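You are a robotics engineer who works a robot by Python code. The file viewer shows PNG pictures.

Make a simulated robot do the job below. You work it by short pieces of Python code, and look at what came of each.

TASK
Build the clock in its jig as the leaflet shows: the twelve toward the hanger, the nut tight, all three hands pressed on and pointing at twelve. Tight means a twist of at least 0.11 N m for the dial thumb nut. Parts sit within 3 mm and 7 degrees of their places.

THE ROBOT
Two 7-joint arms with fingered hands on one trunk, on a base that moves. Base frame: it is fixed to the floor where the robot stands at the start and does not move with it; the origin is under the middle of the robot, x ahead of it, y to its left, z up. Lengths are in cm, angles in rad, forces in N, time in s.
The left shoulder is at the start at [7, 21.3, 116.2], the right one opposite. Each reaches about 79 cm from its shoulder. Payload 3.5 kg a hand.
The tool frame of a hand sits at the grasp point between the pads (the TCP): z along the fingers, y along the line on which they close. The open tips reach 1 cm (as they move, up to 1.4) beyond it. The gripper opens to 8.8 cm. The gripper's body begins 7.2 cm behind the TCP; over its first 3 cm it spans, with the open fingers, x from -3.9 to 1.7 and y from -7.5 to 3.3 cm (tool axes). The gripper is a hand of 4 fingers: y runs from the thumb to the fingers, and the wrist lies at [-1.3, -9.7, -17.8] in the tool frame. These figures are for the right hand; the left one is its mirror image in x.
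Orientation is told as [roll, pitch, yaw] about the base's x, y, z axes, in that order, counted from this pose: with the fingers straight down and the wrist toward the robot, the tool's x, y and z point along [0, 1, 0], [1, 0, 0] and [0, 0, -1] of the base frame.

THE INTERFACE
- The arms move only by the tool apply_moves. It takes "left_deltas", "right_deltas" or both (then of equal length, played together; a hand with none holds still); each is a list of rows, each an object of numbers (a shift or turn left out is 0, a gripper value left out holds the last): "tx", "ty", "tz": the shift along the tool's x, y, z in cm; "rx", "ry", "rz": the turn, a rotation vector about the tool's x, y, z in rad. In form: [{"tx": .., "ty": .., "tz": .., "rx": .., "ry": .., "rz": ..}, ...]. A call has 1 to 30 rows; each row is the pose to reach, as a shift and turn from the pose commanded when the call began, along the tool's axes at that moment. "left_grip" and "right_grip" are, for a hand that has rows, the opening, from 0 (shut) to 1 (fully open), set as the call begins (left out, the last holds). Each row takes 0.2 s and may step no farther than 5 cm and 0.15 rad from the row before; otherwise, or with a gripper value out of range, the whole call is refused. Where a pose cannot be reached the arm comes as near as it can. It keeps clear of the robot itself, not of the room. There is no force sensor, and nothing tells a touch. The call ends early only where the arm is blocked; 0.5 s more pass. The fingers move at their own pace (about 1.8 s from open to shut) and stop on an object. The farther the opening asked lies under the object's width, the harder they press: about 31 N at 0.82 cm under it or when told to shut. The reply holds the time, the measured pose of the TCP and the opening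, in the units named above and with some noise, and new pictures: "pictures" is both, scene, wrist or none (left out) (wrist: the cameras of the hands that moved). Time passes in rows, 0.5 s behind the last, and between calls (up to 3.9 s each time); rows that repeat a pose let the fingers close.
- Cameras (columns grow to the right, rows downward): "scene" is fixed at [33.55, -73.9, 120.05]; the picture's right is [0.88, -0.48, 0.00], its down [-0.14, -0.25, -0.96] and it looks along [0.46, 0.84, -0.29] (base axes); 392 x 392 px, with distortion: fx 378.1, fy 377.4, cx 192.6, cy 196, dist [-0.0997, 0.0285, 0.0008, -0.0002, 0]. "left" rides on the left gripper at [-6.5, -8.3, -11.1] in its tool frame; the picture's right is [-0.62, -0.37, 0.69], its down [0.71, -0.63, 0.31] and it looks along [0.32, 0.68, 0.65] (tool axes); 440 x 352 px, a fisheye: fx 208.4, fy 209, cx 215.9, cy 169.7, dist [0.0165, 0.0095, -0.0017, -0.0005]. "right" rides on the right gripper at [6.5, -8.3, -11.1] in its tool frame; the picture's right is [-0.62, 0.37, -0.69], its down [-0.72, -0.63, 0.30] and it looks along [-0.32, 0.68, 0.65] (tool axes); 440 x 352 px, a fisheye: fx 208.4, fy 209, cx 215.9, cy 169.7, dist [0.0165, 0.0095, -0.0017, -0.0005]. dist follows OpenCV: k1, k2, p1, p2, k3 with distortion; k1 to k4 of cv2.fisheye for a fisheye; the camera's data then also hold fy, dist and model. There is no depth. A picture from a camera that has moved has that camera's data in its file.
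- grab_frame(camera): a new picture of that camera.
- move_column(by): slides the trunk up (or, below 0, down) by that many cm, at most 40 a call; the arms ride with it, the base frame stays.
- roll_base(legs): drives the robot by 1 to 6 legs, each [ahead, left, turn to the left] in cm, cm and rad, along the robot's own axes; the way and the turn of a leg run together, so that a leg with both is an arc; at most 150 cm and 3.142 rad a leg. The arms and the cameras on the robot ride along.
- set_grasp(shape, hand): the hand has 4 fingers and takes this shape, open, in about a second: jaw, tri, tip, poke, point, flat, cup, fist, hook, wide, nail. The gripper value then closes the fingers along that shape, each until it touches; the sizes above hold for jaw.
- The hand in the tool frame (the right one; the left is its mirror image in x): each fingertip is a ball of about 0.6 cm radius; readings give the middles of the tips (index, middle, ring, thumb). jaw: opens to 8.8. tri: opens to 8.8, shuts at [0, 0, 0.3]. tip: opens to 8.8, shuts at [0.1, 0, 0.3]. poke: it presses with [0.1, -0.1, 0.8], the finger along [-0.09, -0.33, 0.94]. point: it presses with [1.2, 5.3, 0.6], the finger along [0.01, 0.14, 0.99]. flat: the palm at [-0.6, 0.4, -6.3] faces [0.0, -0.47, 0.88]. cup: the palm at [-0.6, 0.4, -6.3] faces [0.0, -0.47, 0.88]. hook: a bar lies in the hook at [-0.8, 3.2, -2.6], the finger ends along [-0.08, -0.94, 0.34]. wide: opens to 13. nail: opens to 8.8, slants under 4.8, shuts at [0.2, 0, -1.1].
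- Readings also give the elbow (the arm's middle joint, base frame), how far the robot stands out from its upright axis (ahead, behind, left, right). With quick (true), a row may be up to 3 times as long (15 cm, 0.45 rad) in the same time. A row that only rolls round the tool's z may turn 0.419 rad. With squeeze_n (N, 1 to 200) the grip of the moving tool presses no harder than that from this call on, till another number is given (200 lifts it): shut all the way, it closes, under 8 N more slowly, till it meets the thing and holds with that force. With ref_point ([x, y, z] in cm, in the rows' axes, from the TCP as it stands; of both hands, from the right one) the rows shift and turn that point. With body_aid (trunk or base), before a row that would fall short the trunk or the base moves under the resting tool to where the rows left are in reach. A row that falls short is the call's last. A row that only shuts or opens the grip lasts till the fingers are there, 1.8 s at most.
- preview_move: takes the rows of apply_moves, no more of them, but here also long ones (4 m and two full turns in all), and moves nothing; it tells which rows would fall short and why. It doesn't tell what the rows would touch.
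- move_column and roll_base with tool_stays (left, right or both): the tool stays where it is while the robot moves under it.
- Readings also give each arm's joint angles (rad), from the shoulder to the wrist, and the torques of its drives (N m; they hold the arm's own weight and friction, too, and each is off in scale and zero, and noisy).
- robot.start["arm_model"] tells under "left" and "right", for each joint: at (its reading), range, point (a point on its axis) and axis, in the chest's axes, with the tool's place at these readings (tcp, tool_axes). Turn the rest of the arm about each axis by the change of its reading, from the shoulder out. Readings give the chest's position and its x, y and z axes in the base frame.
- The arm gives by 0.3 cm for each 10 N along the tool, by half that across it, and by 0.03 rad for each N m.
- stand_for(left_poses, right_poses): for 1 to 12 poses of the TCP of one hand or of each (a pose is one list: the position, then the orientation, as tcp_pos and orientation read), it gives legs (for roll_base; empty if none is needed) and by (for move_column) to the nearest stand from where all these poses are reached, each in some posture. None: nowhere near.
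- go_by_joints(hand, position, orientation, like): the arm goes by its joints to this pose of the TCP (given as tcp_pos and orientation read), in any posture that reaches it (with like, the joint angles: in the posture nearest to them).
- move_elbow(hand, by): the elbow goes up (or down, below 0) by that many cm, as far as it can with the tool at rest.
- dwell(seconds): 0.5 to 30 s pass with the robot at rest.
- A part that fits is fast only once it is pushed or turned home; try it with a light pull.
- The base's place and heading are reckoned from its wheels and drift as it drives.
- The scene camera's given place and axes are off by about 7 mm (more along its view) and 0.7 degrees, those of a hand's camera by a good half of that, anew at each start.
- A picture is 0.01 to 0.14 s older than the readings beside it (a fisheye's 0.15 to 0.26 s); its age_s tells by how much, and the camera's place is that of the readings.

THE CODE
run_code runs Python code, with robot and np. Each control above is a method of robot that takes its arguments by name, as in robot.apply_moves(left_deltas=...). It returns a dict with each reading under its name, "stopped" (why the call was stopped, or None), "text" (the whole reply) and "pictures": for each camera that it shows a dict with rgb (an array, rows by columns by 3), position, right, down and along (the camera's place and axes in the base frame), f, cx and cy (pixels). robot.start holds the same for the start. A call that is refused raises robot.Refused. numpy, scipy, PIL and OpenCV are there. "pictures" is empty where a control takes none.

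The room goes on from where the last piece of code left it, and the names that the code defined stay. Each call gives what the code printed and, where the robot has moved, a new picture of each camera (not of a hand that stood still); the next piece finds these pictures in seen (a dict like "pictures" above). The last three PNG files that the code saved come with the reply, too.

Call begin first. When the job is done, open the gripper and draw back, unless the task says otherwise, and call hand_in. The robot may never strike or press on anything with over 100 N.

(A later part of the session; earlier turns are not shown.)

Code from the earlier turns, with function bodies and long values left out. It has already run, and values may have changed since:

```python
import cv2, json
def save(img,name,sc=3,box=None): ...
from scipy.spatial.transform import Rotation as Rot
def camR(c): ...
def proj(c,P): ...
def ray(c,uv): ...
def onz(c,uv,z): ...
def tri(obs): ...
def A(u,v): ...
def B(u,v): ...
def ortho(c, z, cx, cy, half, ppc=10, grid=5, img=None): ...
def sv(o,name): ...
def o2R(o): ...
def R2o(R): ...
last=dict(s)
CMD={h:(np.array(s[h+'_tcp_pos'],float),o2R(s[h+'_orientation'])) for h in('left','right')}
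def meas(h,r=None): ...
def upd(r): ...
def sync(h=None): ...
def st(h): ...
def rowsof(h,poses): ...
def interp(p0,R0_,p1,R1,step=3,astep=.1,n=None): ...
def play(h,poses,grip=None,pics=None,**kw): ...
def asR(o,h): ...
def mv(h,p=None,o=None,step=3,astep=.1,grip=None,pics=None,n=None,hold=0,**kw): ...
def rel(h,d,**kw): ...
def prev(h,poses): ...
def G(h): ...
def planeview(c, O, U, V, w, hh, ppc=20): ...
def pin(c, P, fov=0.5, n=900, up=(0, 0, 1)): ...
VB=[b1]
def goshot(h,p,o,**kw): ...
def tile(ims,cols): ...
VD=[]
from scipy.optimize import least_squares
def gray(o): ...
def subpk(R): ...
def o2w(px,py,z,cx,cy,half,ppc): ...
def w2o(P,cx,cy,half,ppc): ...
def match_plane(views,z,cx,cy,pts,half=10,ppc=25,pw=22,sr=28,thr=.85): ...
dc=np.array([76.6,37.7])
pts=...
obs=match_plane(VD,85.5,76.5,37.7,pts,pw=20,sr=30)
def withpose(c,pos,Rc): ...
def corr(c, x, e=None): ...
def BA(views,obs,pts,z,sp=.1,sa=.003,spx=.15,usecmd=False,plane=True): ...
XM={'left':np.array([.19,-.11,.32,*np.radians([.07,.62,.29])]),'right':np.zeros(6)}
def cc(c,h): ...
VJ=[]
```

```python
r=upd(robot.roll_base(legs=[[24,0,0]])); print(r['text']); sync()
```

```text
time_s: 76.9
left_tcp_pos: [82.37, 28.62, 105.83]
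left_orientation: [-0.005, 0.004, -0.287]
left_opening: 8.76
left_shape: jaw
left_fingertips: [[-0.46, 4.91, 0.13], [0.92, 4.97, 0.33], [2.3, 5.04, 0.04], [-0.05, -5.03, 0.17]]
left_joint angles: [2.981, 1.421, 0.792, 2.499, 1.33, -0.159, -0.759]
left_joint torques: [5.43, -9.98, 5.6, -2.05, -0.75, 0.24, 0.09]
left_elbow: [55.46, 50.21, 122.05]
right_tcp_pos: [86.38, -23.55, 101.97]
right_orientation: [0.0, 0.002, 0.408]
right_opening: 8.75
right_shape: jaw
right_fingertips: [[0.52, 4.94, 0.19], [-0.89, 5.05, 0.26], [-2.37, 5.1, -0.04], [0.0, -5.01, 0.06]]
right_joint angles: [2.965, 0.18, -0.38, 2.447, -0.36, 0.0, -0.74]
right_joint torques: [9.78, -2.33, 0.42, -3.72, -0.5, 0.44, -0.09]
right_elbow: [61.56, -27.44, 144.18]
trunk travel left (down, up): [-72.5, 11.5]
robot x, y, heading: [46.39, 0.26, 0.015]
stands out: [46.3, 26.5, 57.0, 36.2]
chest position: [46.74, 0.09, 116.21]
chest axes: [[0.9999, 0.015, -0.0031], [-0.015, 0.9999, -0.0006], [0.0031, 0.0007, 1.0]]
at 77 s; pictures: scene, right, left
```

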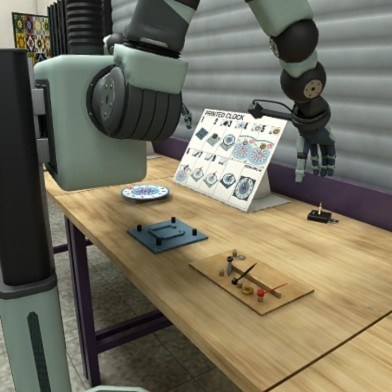

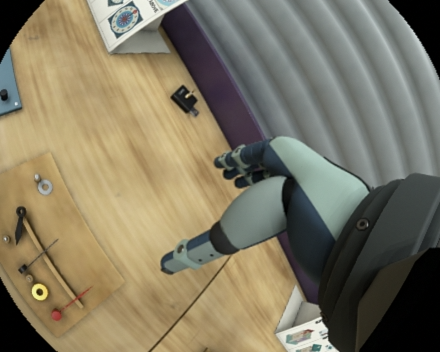

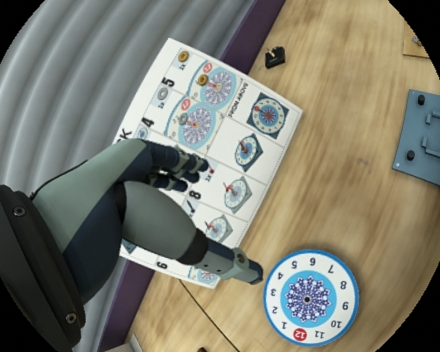

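```python
mv('left',[78,62,106],[0,0,0]); st('left')
mv('right',[82,0,100],[0,0,0.4])
VD2=[]
for p,o in [([83,28,98],[0,0,0.3]),([82,30,95],[0,0,-.2]),([81,36,95],[0,0,.8]),([78,40,96],[0,0,1.5]),([75,40,96],[0,0,2.1]),([77,36,94],[0,-.4,.8]),([80,34,96],[-.45,0,.8]),([80,32,97],[.4,0,.8]),([80,34,97],[0,.4,.8])]:
    c=goshot('right',p,o)
    if c: VD2.append(c)
mv('right',[82,10,100],[0,0,0.5]); st('right')
sv(tile([ortho(c,84.4,77,38,11,18,5) for c in VD2],3),'a.png')
```

```text
27.44, 144.18]
left joints allow a turn about the tool's z of: [2.967, 0.0]
trunk travel left (down, up): [-72.5, 11.5]
robot x, y, heading: [46.39, 0.25, 0.015]
stands out: [46.1, 26.5, 57.4, 36.3]
chest position: [46.57, 0.14, 116.14]
chest axes: [[0.9999, 0.015, -0.0018], [-0.015, 0.9999, -0.0006], [0.0018, 0.0007, 1.0]]
left t 78.5 pos [81.78, 31.1, 106.0] ori [-0.003, 0.001, -0.266] open 8.76 | cmd [ 81.78  31.1  106.  ] [-0.003, 0.001, -0.266]
time_s: 79.6
left_tcp_pos: [81.73, 30.99, 106.0]
left_orientation: [-0.001, 0.001, -0.266]
left_opening: 8.76
left_shape: jaw
left_fingertips: [[-0.46, 4.91, 0.13], [0.92, 4.97, 0.33], [2.3, 5.04, 0.04], [-0.05, -5.03, 0.17]]
left_joint angles: [2.981, 1.529, 0.864, 2.466, 1.459, -0.176, -0.853]
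left_joint torques: [5.23, -10.05, 4.93, -2.19, -0.66, 0.3, 0.01]
left_elbow: [55.04, 50.97, 119.28]
right_tcp_pos: [85.41, -18.41, 101.55]
right_orientation: [0.0, 0.0, 0.408]
right_opening: 8.75
right_shape: jaw
right_fingertips: [[0.52, 4.94, 0.19], [-0.89, 5.05, 0.26], [-2.37, 5.1, -0.04], [0.0, -5.01, 0.06]]
right_joint angles: [2.939, -0.007, -0.26, 2.517, -0.424, 0.113, -0.56]
right_joint torques: [9.8, -0.93, 0.22, -3.71, -0.43, 0.43, -0.02]
right_elbow: [62.18, -21.41, 144.57]
right hand out of reach, approached as far as the arm can: row 3 (row 3: joint 1, 4 at its end (1 is at the shoulder); short by 2.8 cm and 0.0 rad)
right joints allow a turn about the tool's z of: [0.0, -2.793]
trunk travel left (down, up): [-72.5, 11.5]
robot x, y, heading: [46.39, 0.26, 0.015]
stands out: [45.5, 26.5, 57.3, 30.8]
chest position: [46.56, 0.09, 116.14]
chest axes: [[0.9999, 0.0149, -0.0017], [-0.0149, 0.9999, -0.0002], [0.0017, 0.0002, 1.0]]
[83, 28, 98] [0, 0, 0.3] right hand would fall short: row 1 (row 1: the arm would meet the robot's body; short by 43.1 cm and 0.105 rad; no clear posture reaches the last pose from here; it does with the base 0.0 cm ahead and 10.0 to the left and the trunk moved by -15.0; it does with the tool turned by [0.506, 0.157, 0.0] rad about the base axes; with body_aid the robot looks for a place from which the rows are in reach)
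right fingertips at the last pose, as now bent (base frame): [[87.6, 29.8, 97.9], [88.1, 28.5, 97.8], [88.5, 27.2, 98.1], [78.3, 26.4, 98.1]]
[82, 30, 95] [0, 0, -0.2] right hand would fall short: row 1 (row 1: joint 4 at its end (1 is at the shoulder); short by 47.7 cm and 0.593 rad; no clear posture reaches the last pose from here; it does with the base -14.1 cm ahead and 14.1 to the left; with body_aid the robot looks for a place from which the rows are in reach)
right fingertips at the last pose, as now bent (base frame): [[86.9, 29.4, 95.0], [86.8, 28.0, 94.9], [86.5, 26.6, 95.2], [77.1, 30.9, 95.1]]
[81, 36, 95] [0, 0, 0.8] right hand would fall short: row 1 (row 1: the arm would meet the robot's body; short by 46.2 cm and 0.332 rad; no clear posture reaches the last pose from here; it does with the base 0.0 cm ahead and 10.0 to the left; it does with the tool turned by [0.524, 0.0, 0.0] rad about the base axes; with body_aid the robot looks for a place from which the rows are in reach)
right fingertips at the last pose, as now bent (base frame): [[84.1, 39.7, 95.0], [85.2, 38.8, 94.9], [86.2, 37.9, 95.2], [77.6, 32.3, 95.1]]
[78, 40, 96] [0, 0, 1.5] right hand would fall short: row 1 (row 1: the arm would meet the robot's body; short by 22.0 cm and 0.401 rad; no clear posture reaches the last pose from here; it does with the base 0.0 cm ahead and 10.0 to the left; it does with the tool turned by [0.524, -0.035, 0.0] rad about the base axes; with body_aid the robot looks for a place from which the rows are in reach)
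right fingertips at the last pose, as now bent (base frame): [[77.9, 44.8, 96.0], [79.3, 44.8, 95.9], [80.7, 44.7, 96.2], [77.7, 34.9, 96.1]]
[75, 40, 96] [0, 0, 2.1] right hand would fall short: row 1 (row 1: the arm would meet the robot's body; short by 19.6 cm and 0.559 rad; no clear posture reaches the last pose from here; it does with the base 0.0 cm ahead and 20.0 to the left; with body_aid the robot looks for a place from which the rows are in reach)
right fingertips at the last pose, as now bent (base frame): [[72.1, 43.9, 96.0], [73.3, 44.7, 95.9], [74.5, 45.4, 96.2], [77.6, 35.6, 96.1]]
[77, 36, 94] [0, -0.4, 0.8] right hand would fall short: row 1 (row 1: joint 4 at its end (1 is at the shoulder); short by 55.0 cm and 0.541 rad; no clear posture reaches the last pose from here; it does with the base 0.0 cm ahead and 10.0 to the left; it does with the tool turned by [0.175, 0.175, 0.105] rad about the base axes; with body_aid the robot looks for a place from which the rows are in reach)
right fingertips at the last pose, as now bent (base frame): [[79.9, 39.5, 95.9], [81.0, 38.6, 95.8], [81.9, 37.6, 96.1], [73.9, 32.6, 92.2]]
[80, 34, 96] [-0.45, 0, 0.8] right hand would fall short: row 1 (row 1: joint 4 at its end (1 is at the shoulder); short by 51.8 cm and 0.576 rad; no clear posture reaches the last pose from here; it does with the base -14.1 cm ahead and 14.1 to the left; with body_aid the robot looks for a place from which the rows are in reach)
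right fingertips at the last pose, as now bent (base frame): [[83.2, 37.6, 95.8], [84.2, 36.8, 96.3], [85.0, 36.0, 97.2], [76.6, 30.3, 96.1]]
[80, 32, 97] [0.4, 0, 0.8] right hand would fall short: row 1 (row 1: the arm would meet the robot's body; short by 5.6 cm and 0.07 rad; another posture of the arm reaches the last pose; with body_aid the robot looks for a place from which the rows are in reach)
right fingertips at the last pose, as now bent (base frame): [[83.1, 35.8, 97.2], [84.0, 35.0, 96.5], [85.1, 34.0, 96.3], [76.5, 28.3, 97.1]]
[80, 34, 97] [0, 0.4, 0.8] right hand would fall short: row 1 (row 1: the arm would meet the robot's body; short by 22.8 cm and 0.244 rad; no clear posture reaches the last pose from here; it does with the base 0.0 cm ahead and 20.0 to the left; with body_aid the robot looks for a place from which the rows are in reach)
right fingertips at the last pose, as now bent (base frame): [[82.8, 37.4, 95.1], [83.8, 36.5, 94.9], [84.9, 35.6, 95.2], [76.8, 30.5, 99.0]]
time_s: 80.3
left_tcp_pos: [81.73, 31.02, 105.99]
left_orientation: [-0.003, 0.001, -0.266]
left_opening: 8.76
left_shape: jaw
left_fingertips: [[-0.46, 4.91, 0.13], [0.92, 4.97, 0.33], [2.3, 5.04, 0.04], [-0.05, -5.03, 0.17]]
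left_joint angles: [2.981, 1.531, 0.862, 2.466, 1.459, -0.176, -0.855]
left_joint torques: [4.96, -10.03, 5.17, -2.35, -0.71, 0.3, -0.03]
left_elbow: [55.04, 50.97, 119.28]
right_tcp_pos: [85.48, -17.39, 101.62]
right_orientation: [0.005, 0.007, 0.409]
right_opening: 8.75
right_shape: jaw
right_fingertips: [[0.52, 4.94, 0.19], [-0.89, 5.05, 0.26], [-2.37, 5.1, -0.04], [0.0, -5.01, 0.06]]
right_joint angles: [2.918, -0.098, -0.276, 2.513, -0.501, 0.117, -0.517]
right_joint torques: [8.99, -0.6, -0.1, -4.26, -0.31, 0.5, -0.02]
right_elbow: [62.8, -18.93, 144.08]
right hand out of reach, approached as far as the arm can: row 1 (row 1: joint 4 at its end (1 is at the shoulder); short by 1.9 cm and 0.0 rad)
right joints allow a turn about the tool's z of: [0.0, -2.793]
trunk travel left (down, up): [-72.5, 11.5]
robot x, y, heading: [46.39, 0.26, 0.015]
stands out: [45.5, 26.5, 57.3, 29.7]
chest position: [46.56, 0.12, 116.16]
chest axes: [[0.9999, 0.015, -0.0016], [-0.015, 0.9999, -0.0004], [0.0016, 0.0004, 1.0]]
right t 80.3 pos [85.48, -17.39, 101.62] ori [0.005, 0.007, 0.409] open 8.75 | cmd [ 85.48 -17.39 101.62] [0.005, 0.007, 0.409]
Traceback (most recent call last):
  File "code17", line 9, in <module>
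    sv(tile([ortho(c,84.4,77,38,11,18,5) for c in VD2],3),'a.png')
       ~~~~^^^^^^^^^^^^^^^^^^^^^^^^^^^^^^^^^^^^^^^^^^^^^^
  File "code12", line 9, in tile
    return np.vstack([np.hstack(ims[i:i+cols]) for i in range(0,len(ims),cols)])
           ~~~~~~~~~^^^^^^^^^^^^^^^^^^^^^^^^^^^^^^^^^^^^^^^^^^^^^^^^^^^^^^^^^^^^
ValueError: need at least one array to concatenate
at 80 s; pictures: scene, right, left
```

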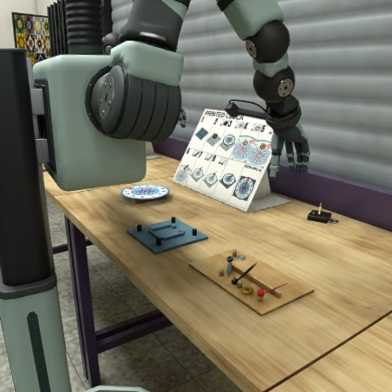

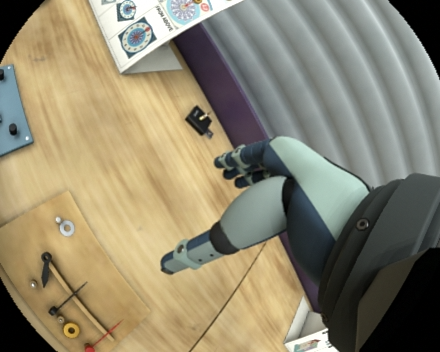

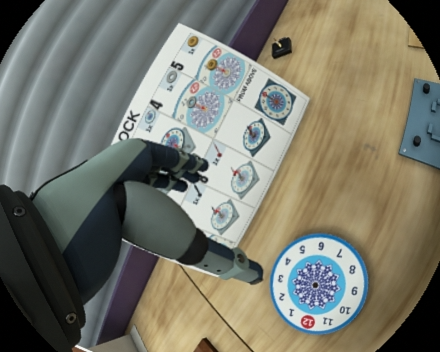

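```python
class Short(Exception): pass
def play(h,poses,grip=None,pics=None,soft=False,**kw):
    r=None
    for i in range(0,len(poses),30):
        ch=poses[i:i+30]; a={h+'_deltas':rowsof(h,ch)}
        if grip is not None: a[h+'_grip']=float(grip)
        if pics and i+30>=len(poses): a['pictures']=pics
        r=upd(robot.apply_moves(**a,**kw)); CMD[h]=ch[-1]
        if r['stopped'] or 'short' in r['text']:
            msg=[l for l in r['text'].split('\n') if 'short' in l or 'block' in l or 'stop' in l]; print(msg); sync(h); st(h)
            if not soft: raise Short(str(msg))
            break
    return r
def prev(h,poses):
    r=robot.preview_move(**{h+'_deltas':rowsof(h,[(np.array(p,float),asR(o,h)) for p,o in poses])}); return r['text'].split('\n')[0]
sv(tile([ortho(c,83.5,74.5,-21.5,10,20,2) for c in VB],3),'a.png')
```

```text
at 80 s; pictures: a.png
```

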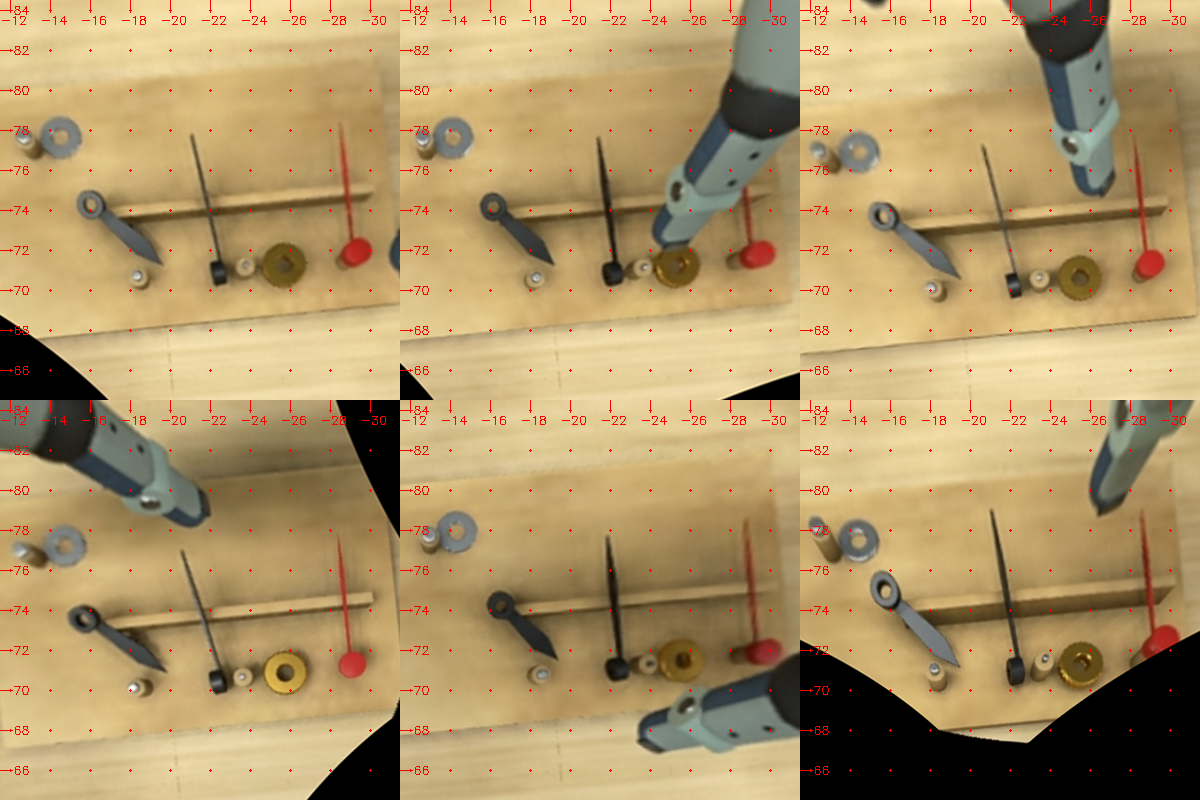

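```python
names='washer hourhub hourtip mintip minhub hourpin minpin nut red wpin'.split()
D=[[(61,137),(90,204),(161,265),(191,134),(219,272),(138,277),(246,266),(284,265),(357,251),(24,137)],
[(452,137),(492,206),(553,265),(598,137),(612,273),(537,277),(645,267),(678,266),(761,253),(423,139)],
[(858,152),(882,215),(960,278),(983,145),(1014,285),(932,288),(1039,277),(1079,277),(1151,262),(818,150)],
[(66,546),(83,618),(166,671),(182,550),(218,681),(133,687),(242,677),(286,673),(352,664),(20,550)],
[(457,532),(501,604),(557,659),(607,536),(617,669),(542,674),(650,664),(682,660),(767,651),(431,536)],
[(859,540),(883,586),(959,666),(991,510),(1016,671),(935,668),(1046,658),(1081,662),(1165,637),(816,525)]]
obsB=[(i,j,proj(VB[i],o2w(u%400,v%400,83.5,74.5,-21.5,10,20))) for i in range(6) for j,(u,v) in enumerate(D[i])]
p0=[o2w(u,v,83.5,74.5,-21.5,10,20) for u,v in D[0]]
x,E,P=BA(VB,obsB,p0,83.5,spx=.4,plane=False); print(np.c_[E[:,:3],np.degrees(E[:,3:])])
for n,p in zip(names,P): print(n,p)
XM['right']=x
```

```text
cost 22.5 rms px 0.242 med 0.132 mount [ 0.26  0.14 -0.49] [-0.16  0.31 -0.34] sd [0.18 0.15 0.28]
[[-0.01  0.06  0.03  0.04  0.03  0.02]
 [ 0.05 -0.04 -0.08 -0.01 -0.02 -0.02]
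 [ 0.24 -0.05  0.04 -0.04 -0.08 -0.08]
 [-0.06 -0.02 -0.01  0.    0.02  0.02]
 [-0.04  0.01  0.01 -0.    0.03  0.06]
 [-0.04  0.03 -0.01  0.01  0.   -0.  ]]
washer [ 77.89 -14.37  82.86]
hourhub [ 73.62 -16.41  84.72]
hourtip [ 71.18 -19.71  82.81]
mintip [ 76.73 -21.31  85.08]
minhub [ 70.63 -22.66  83.35]
hourpin [ 70.3  -18.62  84.08]
minpin [ 70.81 -23.99  84.08]
nut [ 71.08 -26.08  83.29]
red [ 71.41 -29.36  84.61]
wpin [ 77.07 -13.03  84.22]
at 80 s; pictures: none, as the robot has not moved
```

```python
VM=[]
for p,o in [([106,-8,97],[0,0,0.45]),([109,-6,94],[0,0,0.9]),([108,-8,94],[0,0,-0.1])]:
    c=goshot('right',p,o)
    if c: VM.append(c)
st('right')
sv(tile([ortho(cc(c,'right'),84.0,110,-4,6,50,2) for c in VM],2),'a.png')
sv(pin(cc(VM[-1],'right'),[110,-4,84],.5,800),'b.png')
```

```text
right t 87.4 pos [108.12, -8.07, 94.07] ori [-0.001, 0.001, -0.098] open 8.75 | cmd [108.  -8.  94.] [0.0, 0.0, -0.1]
at 87 s; pictures: scene, right, a.png, b.png
```

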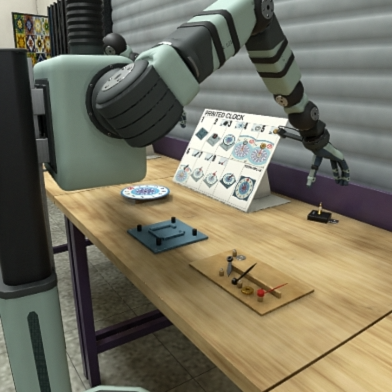

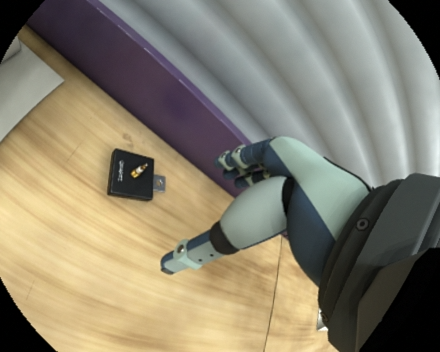

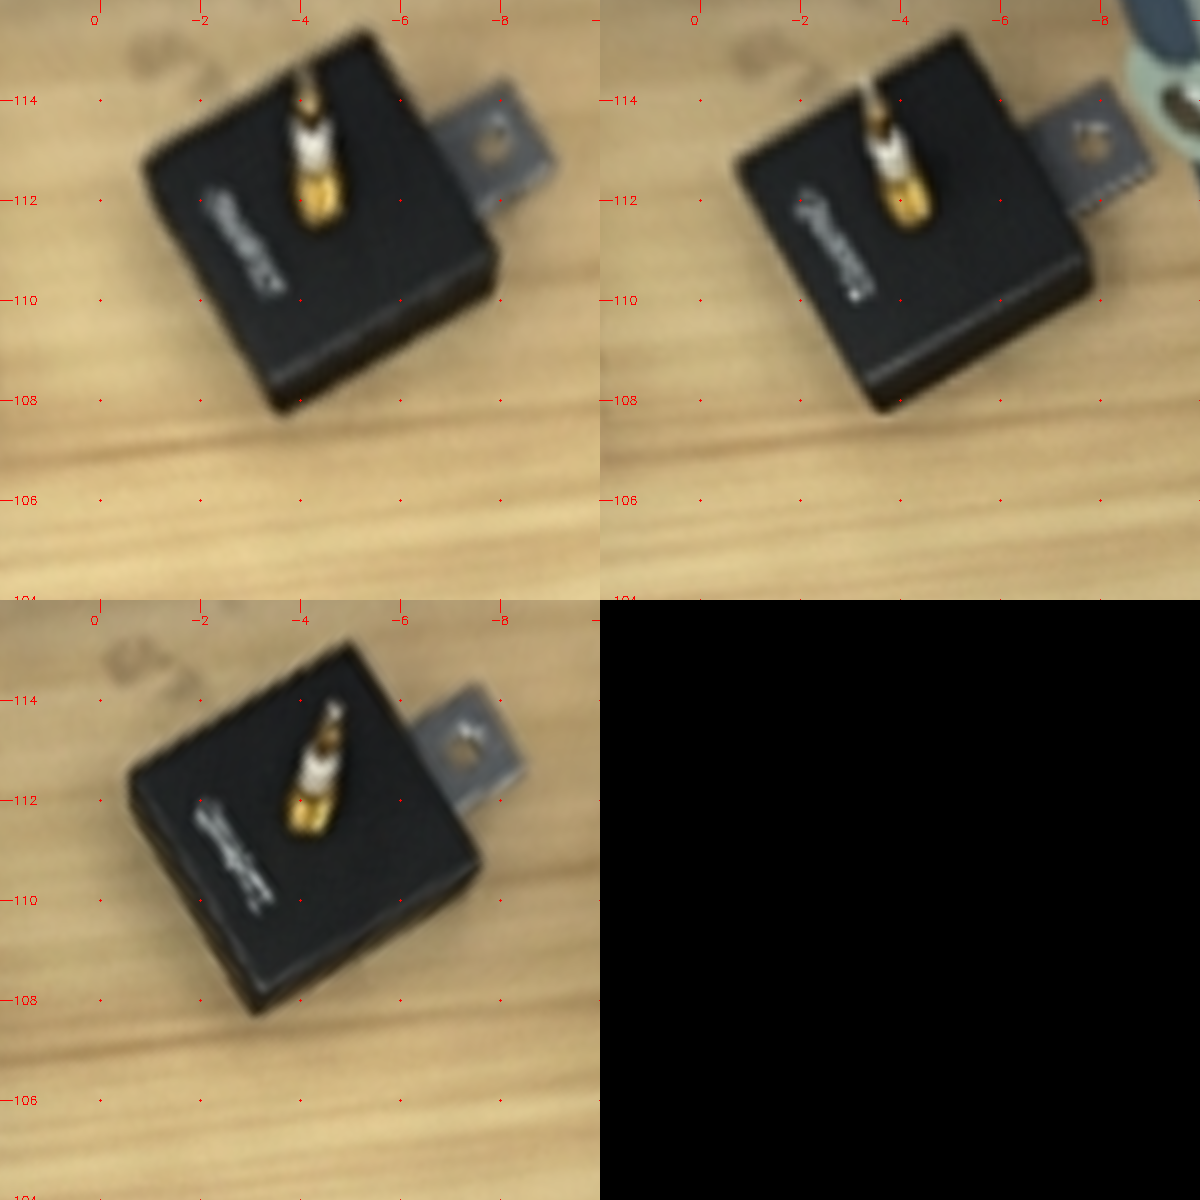

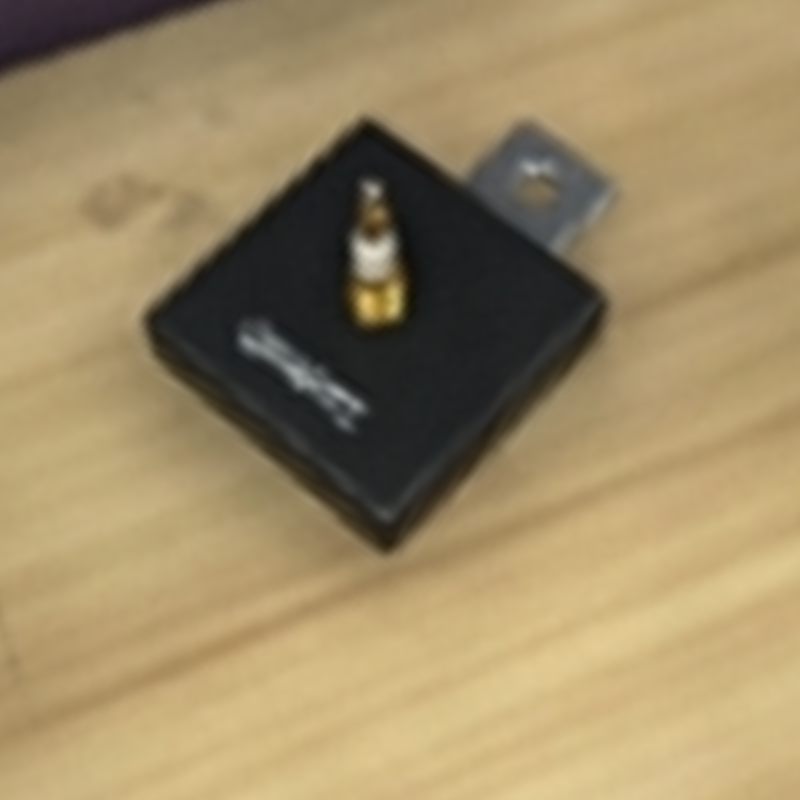

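```python
sv(tile([ortho(cc(c,'right'),82.4,114,-4,10,30,2) for c in VM[:2]]+[ortho(cc(c,'right'),92,114,-4,10,30,2) for c in (VM[0],VM[2])],2),'a.png')
r=upd(robot.set_grasp(shape='tri',hand='right')); print(r['right_fingertips'],r['right_opening'])
r=mv('right',grip=0.78,hold=3); print(r['right_fingertips'],r['right_opening'])
```

```text
[[0.73, 4.91, 0.19], [-0.69, 4.98, 0.27], [-2.09, -0.62, -4.37], [0.0, -5.01, 0.06]] 8.64
[[0.74, 4.11, 0.41], [-0.69, 3.94, 0.21], [-2.06, -0.59, -4.6], [0.05, -4.05, 0.21]] 6.81
at 90 s; pictures: scene, right, a.png
```

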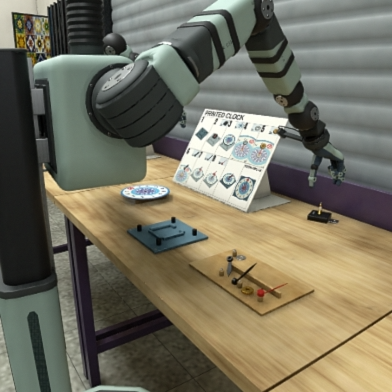

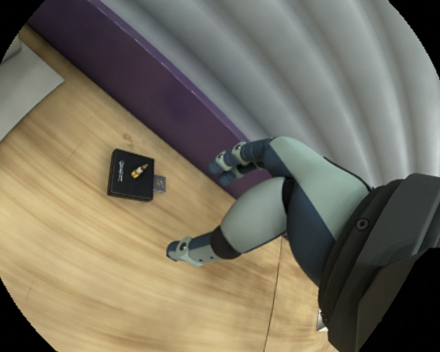

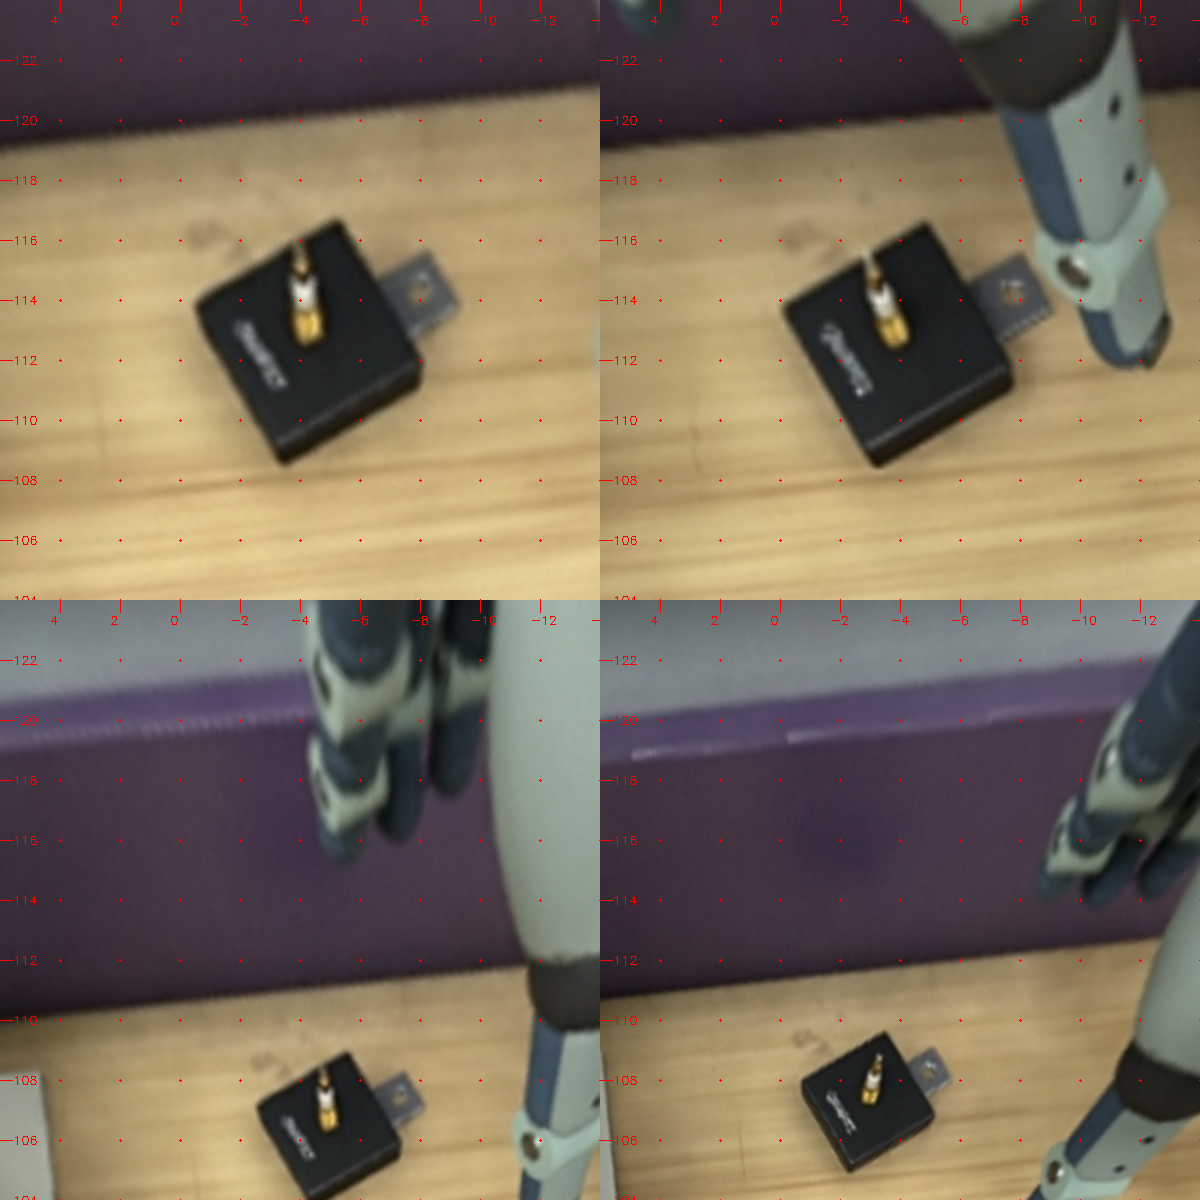

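```python
mv('right',[107,-14,92],[0,0,.54]); mv('right',[107,-14,84.6],step=2)
def log(h):
    p,R=meas(h); ft=np.array(last[h+'_fingertips'])
    print(CMD[h][0],p-CMD[h][0],np.round(Rot.from_matrix(R@CMD[h][1].T).as_rotvec(),3).tolist(),'tq',last[h+'_joint torques'],'ftz',ft[:,2],'op',last[h+'_opening'])
log('right')
for z in np.arange(84.2,83.1,-.2):
    mv('right',[107,-14,z],hold=1); log('right')
c=G('right'); save(c['rgb'],'a.png',4,(110,100,330,320))
```

```text
[107.  -14.   84.6] [ 0.12 -0.15 -0.13] [-0.006, -0.001, 0.006] tq [20.07, -0.16, 0.39, -4.71, -0.43, 0.38, -0.08] ftz [ 0.41  0.21 -4.6   0.21] op 6.81
[107.  -14.   84.2] [ 0.17 -0.08 -0.1 ] [-0.006, -0.001, 0.006] tq [19.92, -0.51, 0.53, -4.88, -0.37, 0.38, -0.04] ftz [ 0.41  0.21 -4.6   0.21] op 6.81
[107. -14.  84.] [ 0.11 -0.12  0.  ] [-0.006, -0.001, 0.006] tq [19.96, -0.87, 0.71, -4.19, -0.3, 0.6, -0.03] ftz [ 0.41  0.21 -4.6   0.21] op 6.81
[107.  -14.   83.8] [ 0.09 -0.26  0.01] [-0.006, -0.001, 0.006] tq [20.26, -0.61, 0.53, -4.78, -0.38, 0.46, -0.06] ftz [ 0.41  0.21 -4.6   0.21] op 6.81
[107.  -14.   83.6] [ 0.08 -0.11 -0.06] [-0.006, -0.001, 0.006] tq [19.84, -0.47, 0.61, -4.86, -0.32, 0.38, -0.03] ftz [ 0.41  0.21 -4.6   0.21] op 6.81
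[107.  -14.   83.4] [ 0.19 -0.2   0.  ] [-0.006, -0.001, 0.006] tq [20.24, -0.41, 0.72, -4.77, -0.36, 0.58, -0.07] ftz [ 0.41  0.21 -4.6   0.21] op 6.81
[107.  -14.   83.2] [ 0.11 -0.33  0.1 ] [-0.006, -0.001, 0.006] tq [20.09, -0.13, 0.49, -4.81, -0.4, 0.52, -0.07] ftz [ 0.41  0.21 -4.6   0.21] op 6.81
at 97 s; pictures: scene, right, a.png
```

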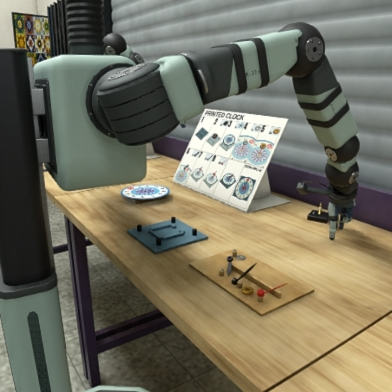

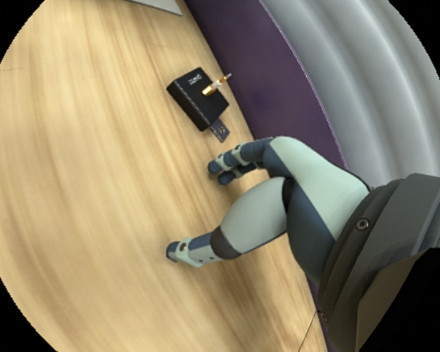

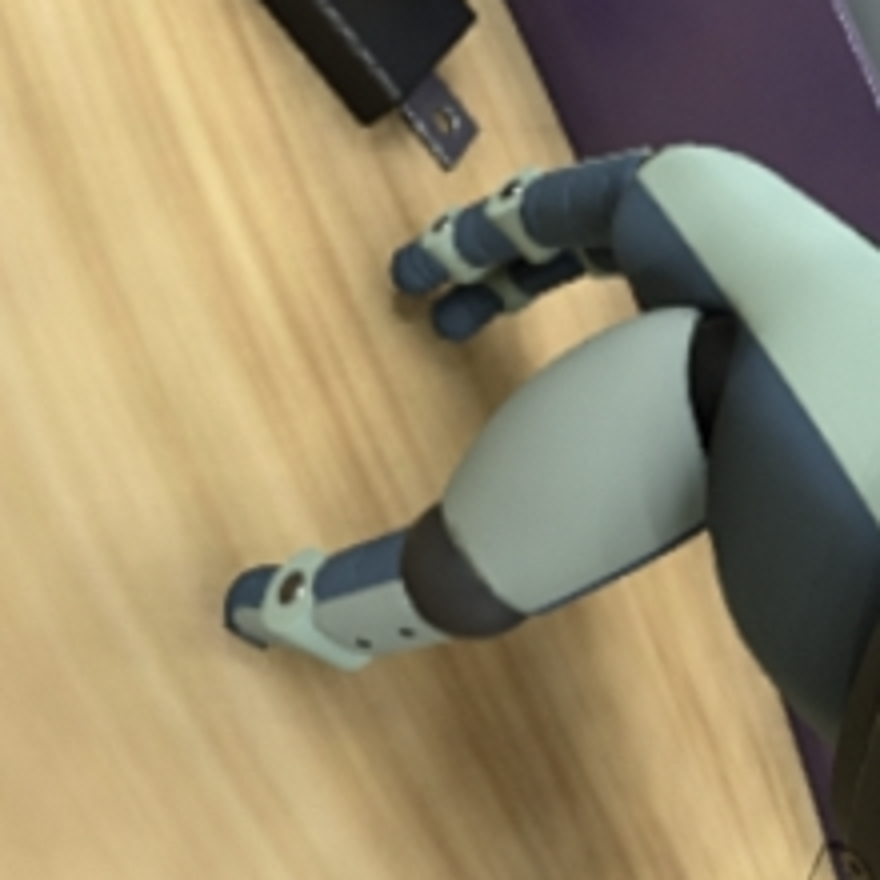

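```python
for z in np.arange(83.1,82.3,-.1):
    mv('right',[107,-14,z],hold=1); log('right')
    if last['right_joint torques'][0]<18: break
mv('right',[107,-14,85]); log('right')
```

```text
[107.  -14.   83.1] [ 0.18 -0.33  0.08] [-0.006, -0.001, 0.006] tq [20.05, -0.43, 0.62, -4.76, -0.38, 0.42, -0.05] ftz [ 0.41  0.21 -4.6   0.21] op 6.81
[107. -14.  83.] [ 0.2  -0.14  0.  ] [-0.006, -0.001, 0.006] tq [20.02, -0.4, 0.59, -4.83, -0.35, 0.42, -0.06] ftz [ 0.41  0.21 -4.6   0.21] op 6.81
[107.  -14.   82.9] [ 0.18 -0.11  0.05] [-0.005, -0.003, 0.006] tq [20.09, -0.79, 0.7, -3.93, -0.32, 0.51, -0.04] ftz [ 0.41  0.21 -4.6   0.21] op 6.81
[107.  -14.   82.8] [ 0.09 -0.15  0.11] [-0.006, -0.001, 0.005] tq [19.79, -0.94, 0.69, -3.6, -0.35, 0.29, -0.04] ftz [ 0.41  0.21 -4.6   0.21] op 6.81
[107.  -14.   82.7] [ 0.1  -0.17  0.18] [-0.005, -0.003, 0.005] tq [18.05, -0.12, 0.19, -3.94, -0.25, 0.23, -0.1] ftz [ 0.41  0.21 -4.6   0.21] op 6.82
[107.  -14.   82.6] [ 0.26 -0.14  0.33] [-0.003, -0.007, 0.005] tq [16.93, -0.33, 0.37, -3.6, -0.15, -0.09, -0.08] ftz [ 0.41  0.4  -4.6   0.21] op 6.82
[107. -14.  85.] [-0.01 -0.21  0.05] [-0.007, -0.002, 0.007] tq [19.52, -0.64, 0.39, -4.94, -0.32, 0.37, -0.04] ftz [ 0.41  0.36 -4.6   0.21] op 6.89
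at 101 s; pictures: scene, right
```

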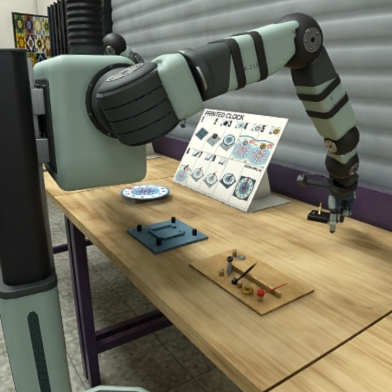

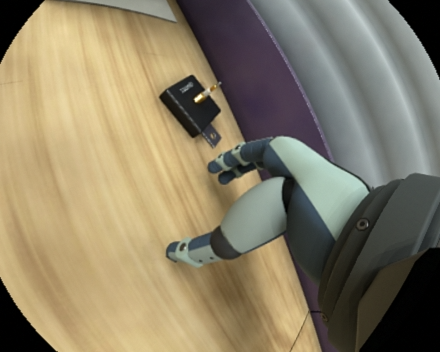

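```python
def shot(h):
    c=G(h); c['tcp']=meas(h); c['cmd']=CMD[h]; c['q']=list(last[h+'_joint angles']); c['ft']=np.array(last[h+'_fingertips']); c['h']=h; return c
def t2w(c,P): return c['tcp'][0]+np.asarray(P,float)@c['tcp'][1].T
def zoom(c,box,sc):
    x0,y0,x1,y1=box
    return np.ascontiguousarray(cv2.resize(c['rgb'][y0:y1,x0:x1],None,fx=sc,fy=sc,interpolation=cv2.INTER_CUBIC))
def zp(uv,box,sc): return (np.asarray(uv)-box[:2]+.5)*sc-.5
def unz(uv,box,sc): return (np.asarray(uv,float)+.5)/sc-.5+box[:2]
def drawball(o,c,P,r,box,sc,col):
    a=P-c['position']; a/=np.linalg.norm(a); u=np.cross(a,[.3,.2,1]); u/=np.linalg.norm(u); v=np.cross(a,u); t=np.linspace(0,2*np.pi,40)
    q=zp(proj(c,P+r*(np.outer(np.cos(t),u)+np.outer(np.sin(t),v))),box,sc); cv2.polylines(o,[np.round(q).astype(np.int32)],True,col,1)
c=shot('right'); box=(150,130,270,280); o=zoom(c,box,7)
for P in t2w(c,c['ft']):
    drawball(o,c,P,.6,box,7,(255,0,0)); drawball(o,cc(c,'right'),P,.6,box,7,(0,255,0))
sv(o,'a.png')
cl=shot('left'); box=(170,130,290,300); o=zoom(cl,box,6)
for P in t2w(cl,cl['ft']):
    drawball(o,cl,P,.6,box,6,(255,0,0)); drawball(o,cc(cl,'left'),P,.6,box,6,(0,255,0))
sv(o,'b.png')
for h,k in(('right',c),('left',cl)):
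    print(h,k['tcp'][1].T@(k['position']-k['tcp'][0]),k['tcp'][1].T@(cc(k,h)['position']-k['tcp'][0]))
```

```text
right [  6.68  -8.28 -11.14] [  6.58  -8.61 -11.6 ]
left [ -6.39  -8.4  -11.18] [ -6.48  -8.18 -10.87]
at 101 s; pictures: a.png, b.png
```

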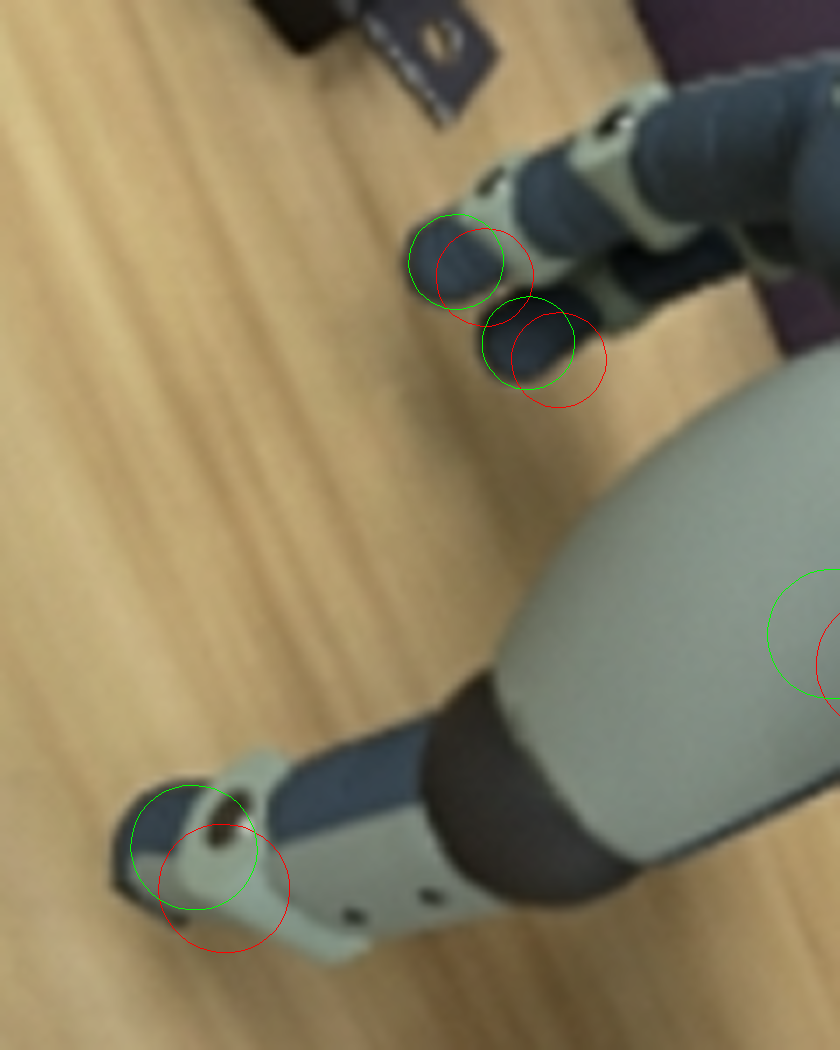

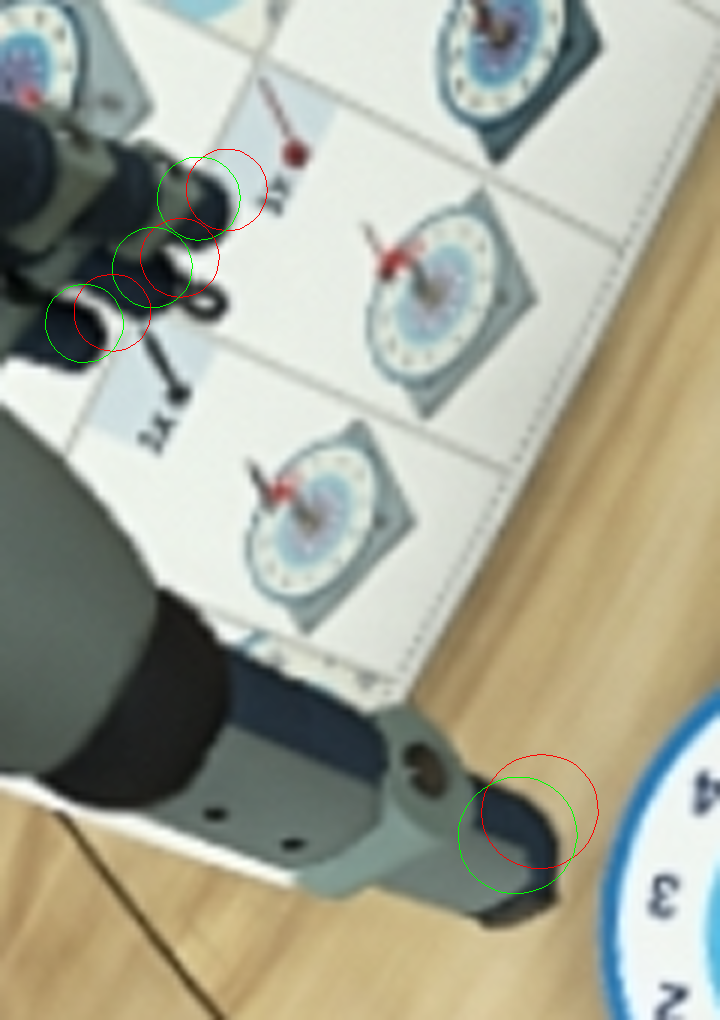

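```python
NOMP={'right':np.array([6.5,-8.3,-11.1]),'left':np.array([-6.5,-8.3,-11.1])}
for h,V in(('right',VB[1:]+VM),('left',VD+VJ)):
    a=np.array([k['tcp'][1].T@(k['position']-k['tcp'][0]) for k in V]); b=np.array([k['cmd'][1].T@(k['position']-k['cmd'][0]) for k in V])
    Rm=Rot.from_matrix(np.array([k['tcp'][1].T@camR(k).T for k in V])); Rc=Rot.from_matrix(np.array([k['cmd'][1].T@camR(k).T for k in V]))
    print(h,a.mean(0),a.std(0),b.mean(0),b.std(0),np.degrees((Rm.mean().inv()*Rm).as_rotvec()).std(0),np.degrees((Rc.mean().inv()*Rc).as_rotvec()).std(0))
    print(np.round(Rm.mean().as_matrix().T,4).tolist())
X=[]
for z in [85.2,85,85.2,85,85.2,85]:
    mv('right',[107,-14,z]); k=shot('right'); X.append(np.r_[k['position']-CMD['right'][0],k['tcp'][0]-CMD['right'][0],k['q'],last['chest position']])
print(np.round(np.array(X),3).tolist())
```

```text
right [  6.51  -8.33 -11.2 ] [0.14 0.07 0.07] [  6.42  -8.33 -11.17] [0.1  0.13 0.06] [0.1  0.05 0.05] [0.12 0.16 0.21]
[[-0.62, 0.3685, -0.6926], [-0.7144, -0.63, 0.3044], [-0.3242, 0.6836, 0.6539]]
left [ -6.52  -8.27 -11.05] [0.1  0.08 0.07] [ -6.47  -8.18 -11.  ] [0.14 0.13 0.11] [0.06 0.12 0.07] [0.13 0.12 0.11]
[[-0.6196, -0.3687, 0.693], [0.7147, -0.63, 0.3038], [0.3246, 0.6835, 0.6538]]
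[[-10.37, 1.13, 11.24, 0.08, -0.1, 0.06, 2.021, 0.058, -0.002, 1.473, -0.314, 0.01, -0.504, 46.74, 0.21, 116.18], [-10.45, 1.21, 11.24, 0.08, -0.09, 0.12, 2.018, 0.056, -0.002, 1.471, -0.314, 0.014, -0.504, 46.75, 0.2, 116.18], [-10.38, 1.23, 11.24, 0.11, -0.1, -0.08, 2.019, 0.056, -0.002, 1.471, -0.314, 0.01, -0.503, 46.75, 0.2, 116.18], [-10.42, 1.16, 11.27, 0.05, -0.18, 0.05, 2.016, 0.058, -0.003, 1.468, -0.316, 0.012, -0.506, 46.76, 0.2, 116.18], [-10.41, 1.13, 11.31, 0.12, -0.15, 0.17, 2.023, 0.058, -0.002, 1.473, -0.314, 0.01, -0.504, 46.75, 0.21, 116.18], [-10.29, 1.24, 11.29, 0.23, -0.06, 0.08, 2.016, 0.056, -0.002, 1.466, -0.314, 0.01, -0.504, 46.76, 0.2, 116.18]]
at 104 s; pictures: scene
```

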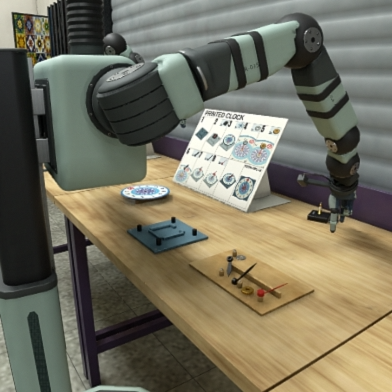

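```python
def Rz(a): return Rot.from_rotvec([0,0,a]).as_matrix()
def drawpl(o,c,Ps,box,sc,col,closed=True):
    Ps=np.array(Ps,float); 
    if closed: Ps=np.vstack([Ps,Ps[:1]])
    Q=np.vstack([np.linspace(Ps[i],Ps[i+1],8) for i in range(len(Ps)-1)])
    q=zp(proj(c,Q),box,sc); cv2.polylines(o,[np.round(q*8).astype(np.int32)],False,col,1,cv2.LINE_AA,3)
def boxm(o,c,ctr,yaw,w,z0,z1,box,sc,col=(0,255,0)):
    K=np.array([[1,1,0],[1,-1,0],[-1,-1,0],[-1,1,0]])*w/2@Rz(yaw).T+[ctr[0],ctr[1],0]
    for z in(z0,z1): drawpl(o,c,K+[0,0,z],box,sc,col)
    drawpl(o,c,[[*ctr[:2],z1],[*ctr[:2],z1+3]],box,sc,col,False)
def around(c,P,r=45):
    u=np.round(proj(c,P)).astype(int); x0=int(np.clip(u[0]-r,0,c['rgb'].shape[1]-2*r)); y0=int(np.clip(u[1]-r,0,c['rgb'].shape[0]-2*r)); return (x0,y0,x0+2*r,y0+2*r)
k0=k
mv('right',[107,-14,89]); mv('right',[112,-4.25,89],[0,0,.538]); mv('right',[112,-4.25,86],hold=1); k1=shot('right')
ims=[]
for k in [VM[1],VM[2],k0,k1]:
    k=cc(k,'right'); box=around(k,[112,-4.25,83.5],50); o=zoom(k,box,6); boxm(o,k,[112.1,-4.25],.538,5.4,82,83.5,box,6); ims.append(o)
sv(tile(ims,2),'a.png')
```

```text
at 107 s; pictures: scene, right, a.png
```

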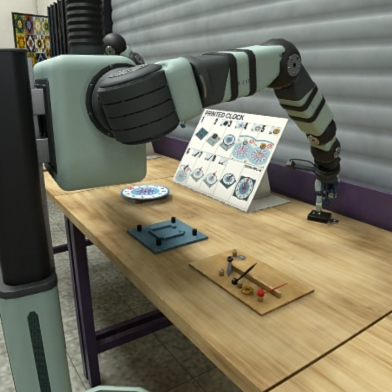

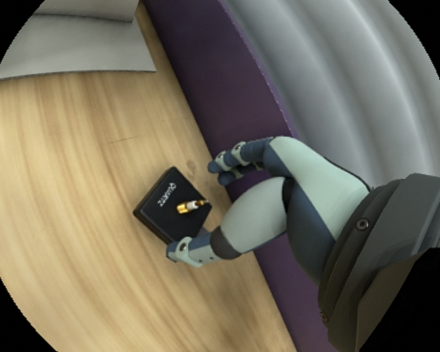

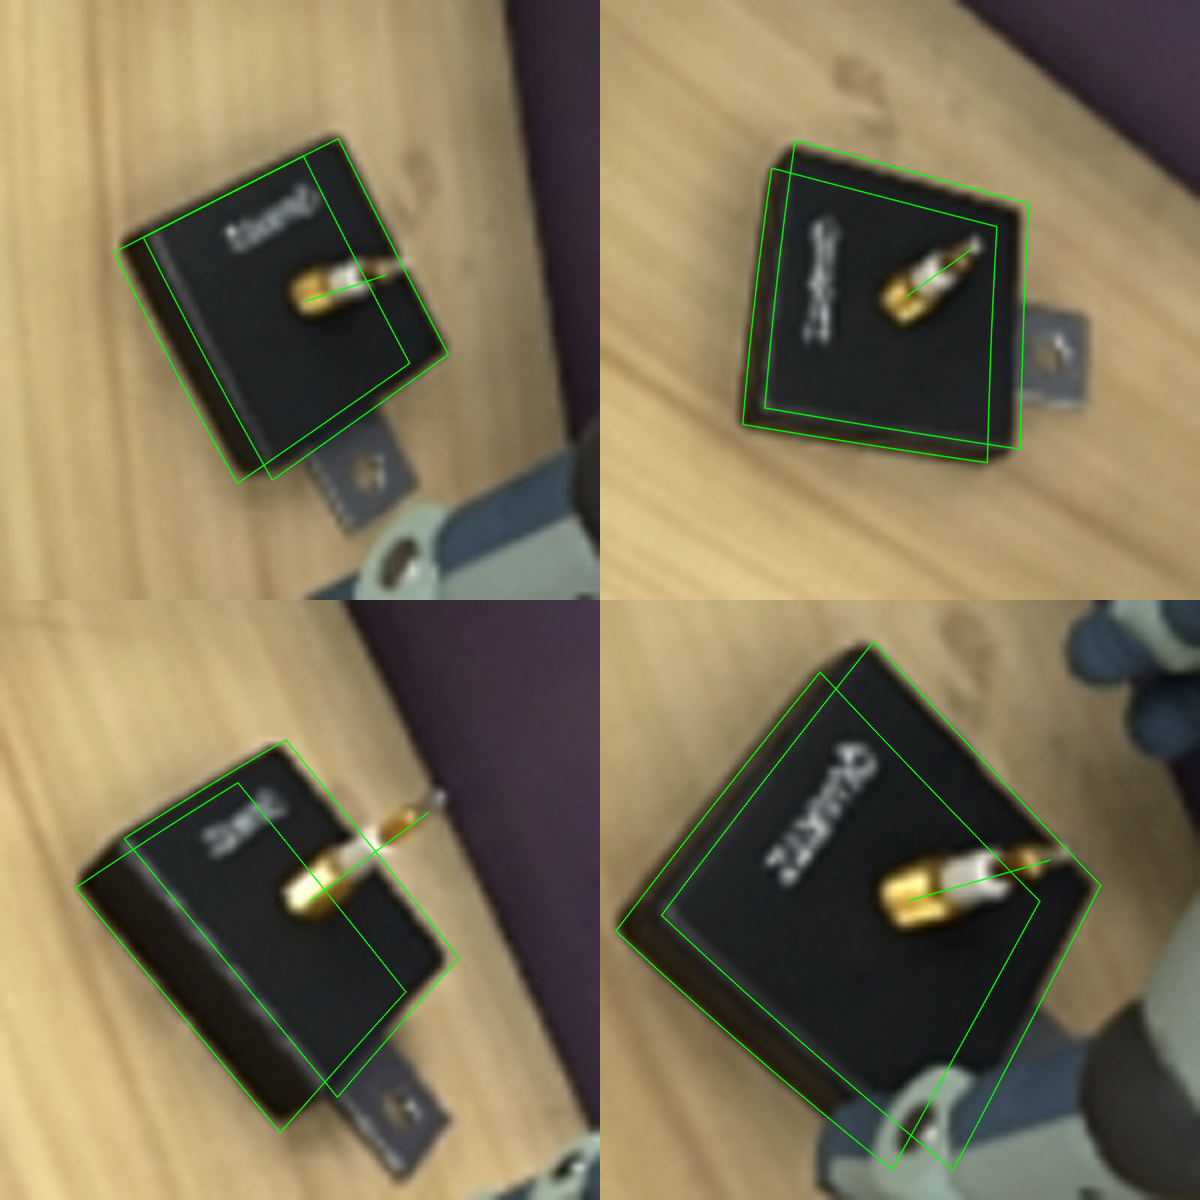

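```python
mv('right',[112,-4.1,83.35],step=1,hold=1); log('right')
r=mv('right',grip=0,hold=8,squeeze_n=12); log('right'); print(last['right_fingertips'])
k2=shot('right')
mv('right',[112,-4.1,86],step=.8); log('right')
mv('right',[108,-6,93]); k3=shot('right'); log('right')
sv(tile([zoom(k,(130,120,280,280),4) for k in(k2,k3)],2),'a.png')
```

```text
[112.    -4.1   83.35] [ 0.09 -0.17 -0.06] [0.001, -0.002, -0.0] tq [21.3, -0.19, 0.7, -6.02, -0.2, 0.47, -0.02] ftz [ 0.41  0.39 -4.6   0.21] op 6.87
[112.    -4.1   83.35] [ 0.09 -0.16 -0.07] [0.001, -0.002, -0.0] tq [21.9, 0.21, 0.62, -5.74, -0.24, 0.56, -0.07] ftz [ 0.42  0.29 -5.5   0.29] op 5.18
[[0.65, 3.32, 0.42], [-0.66, 3.21, 0.29], [-2.11, -0.36, -5.5], [0.0, -3.09, 0.29]]
[112.   -4.1  86. ] [-0.02 -0.11  0.03] [0.001, -0.002, -0.0] tq [22.29, 0.67, 0.5, -5.59, -0.31, 0.72, -0.08] ftz [ 0.42  0.29 -5.5   0.29] op 5.18
[108.  -6.  93.] [ 0.14  0.04 -0.03] [0.0, -0.004, -0.0] tq [19.99, 0.86, 0.41, -6.0, -0.31, 0.51, -0.05] ftz [ 0.42  0.29 -5.5   0.29] op 5.18
at 113 s; pictures: scene, right, a.png
```

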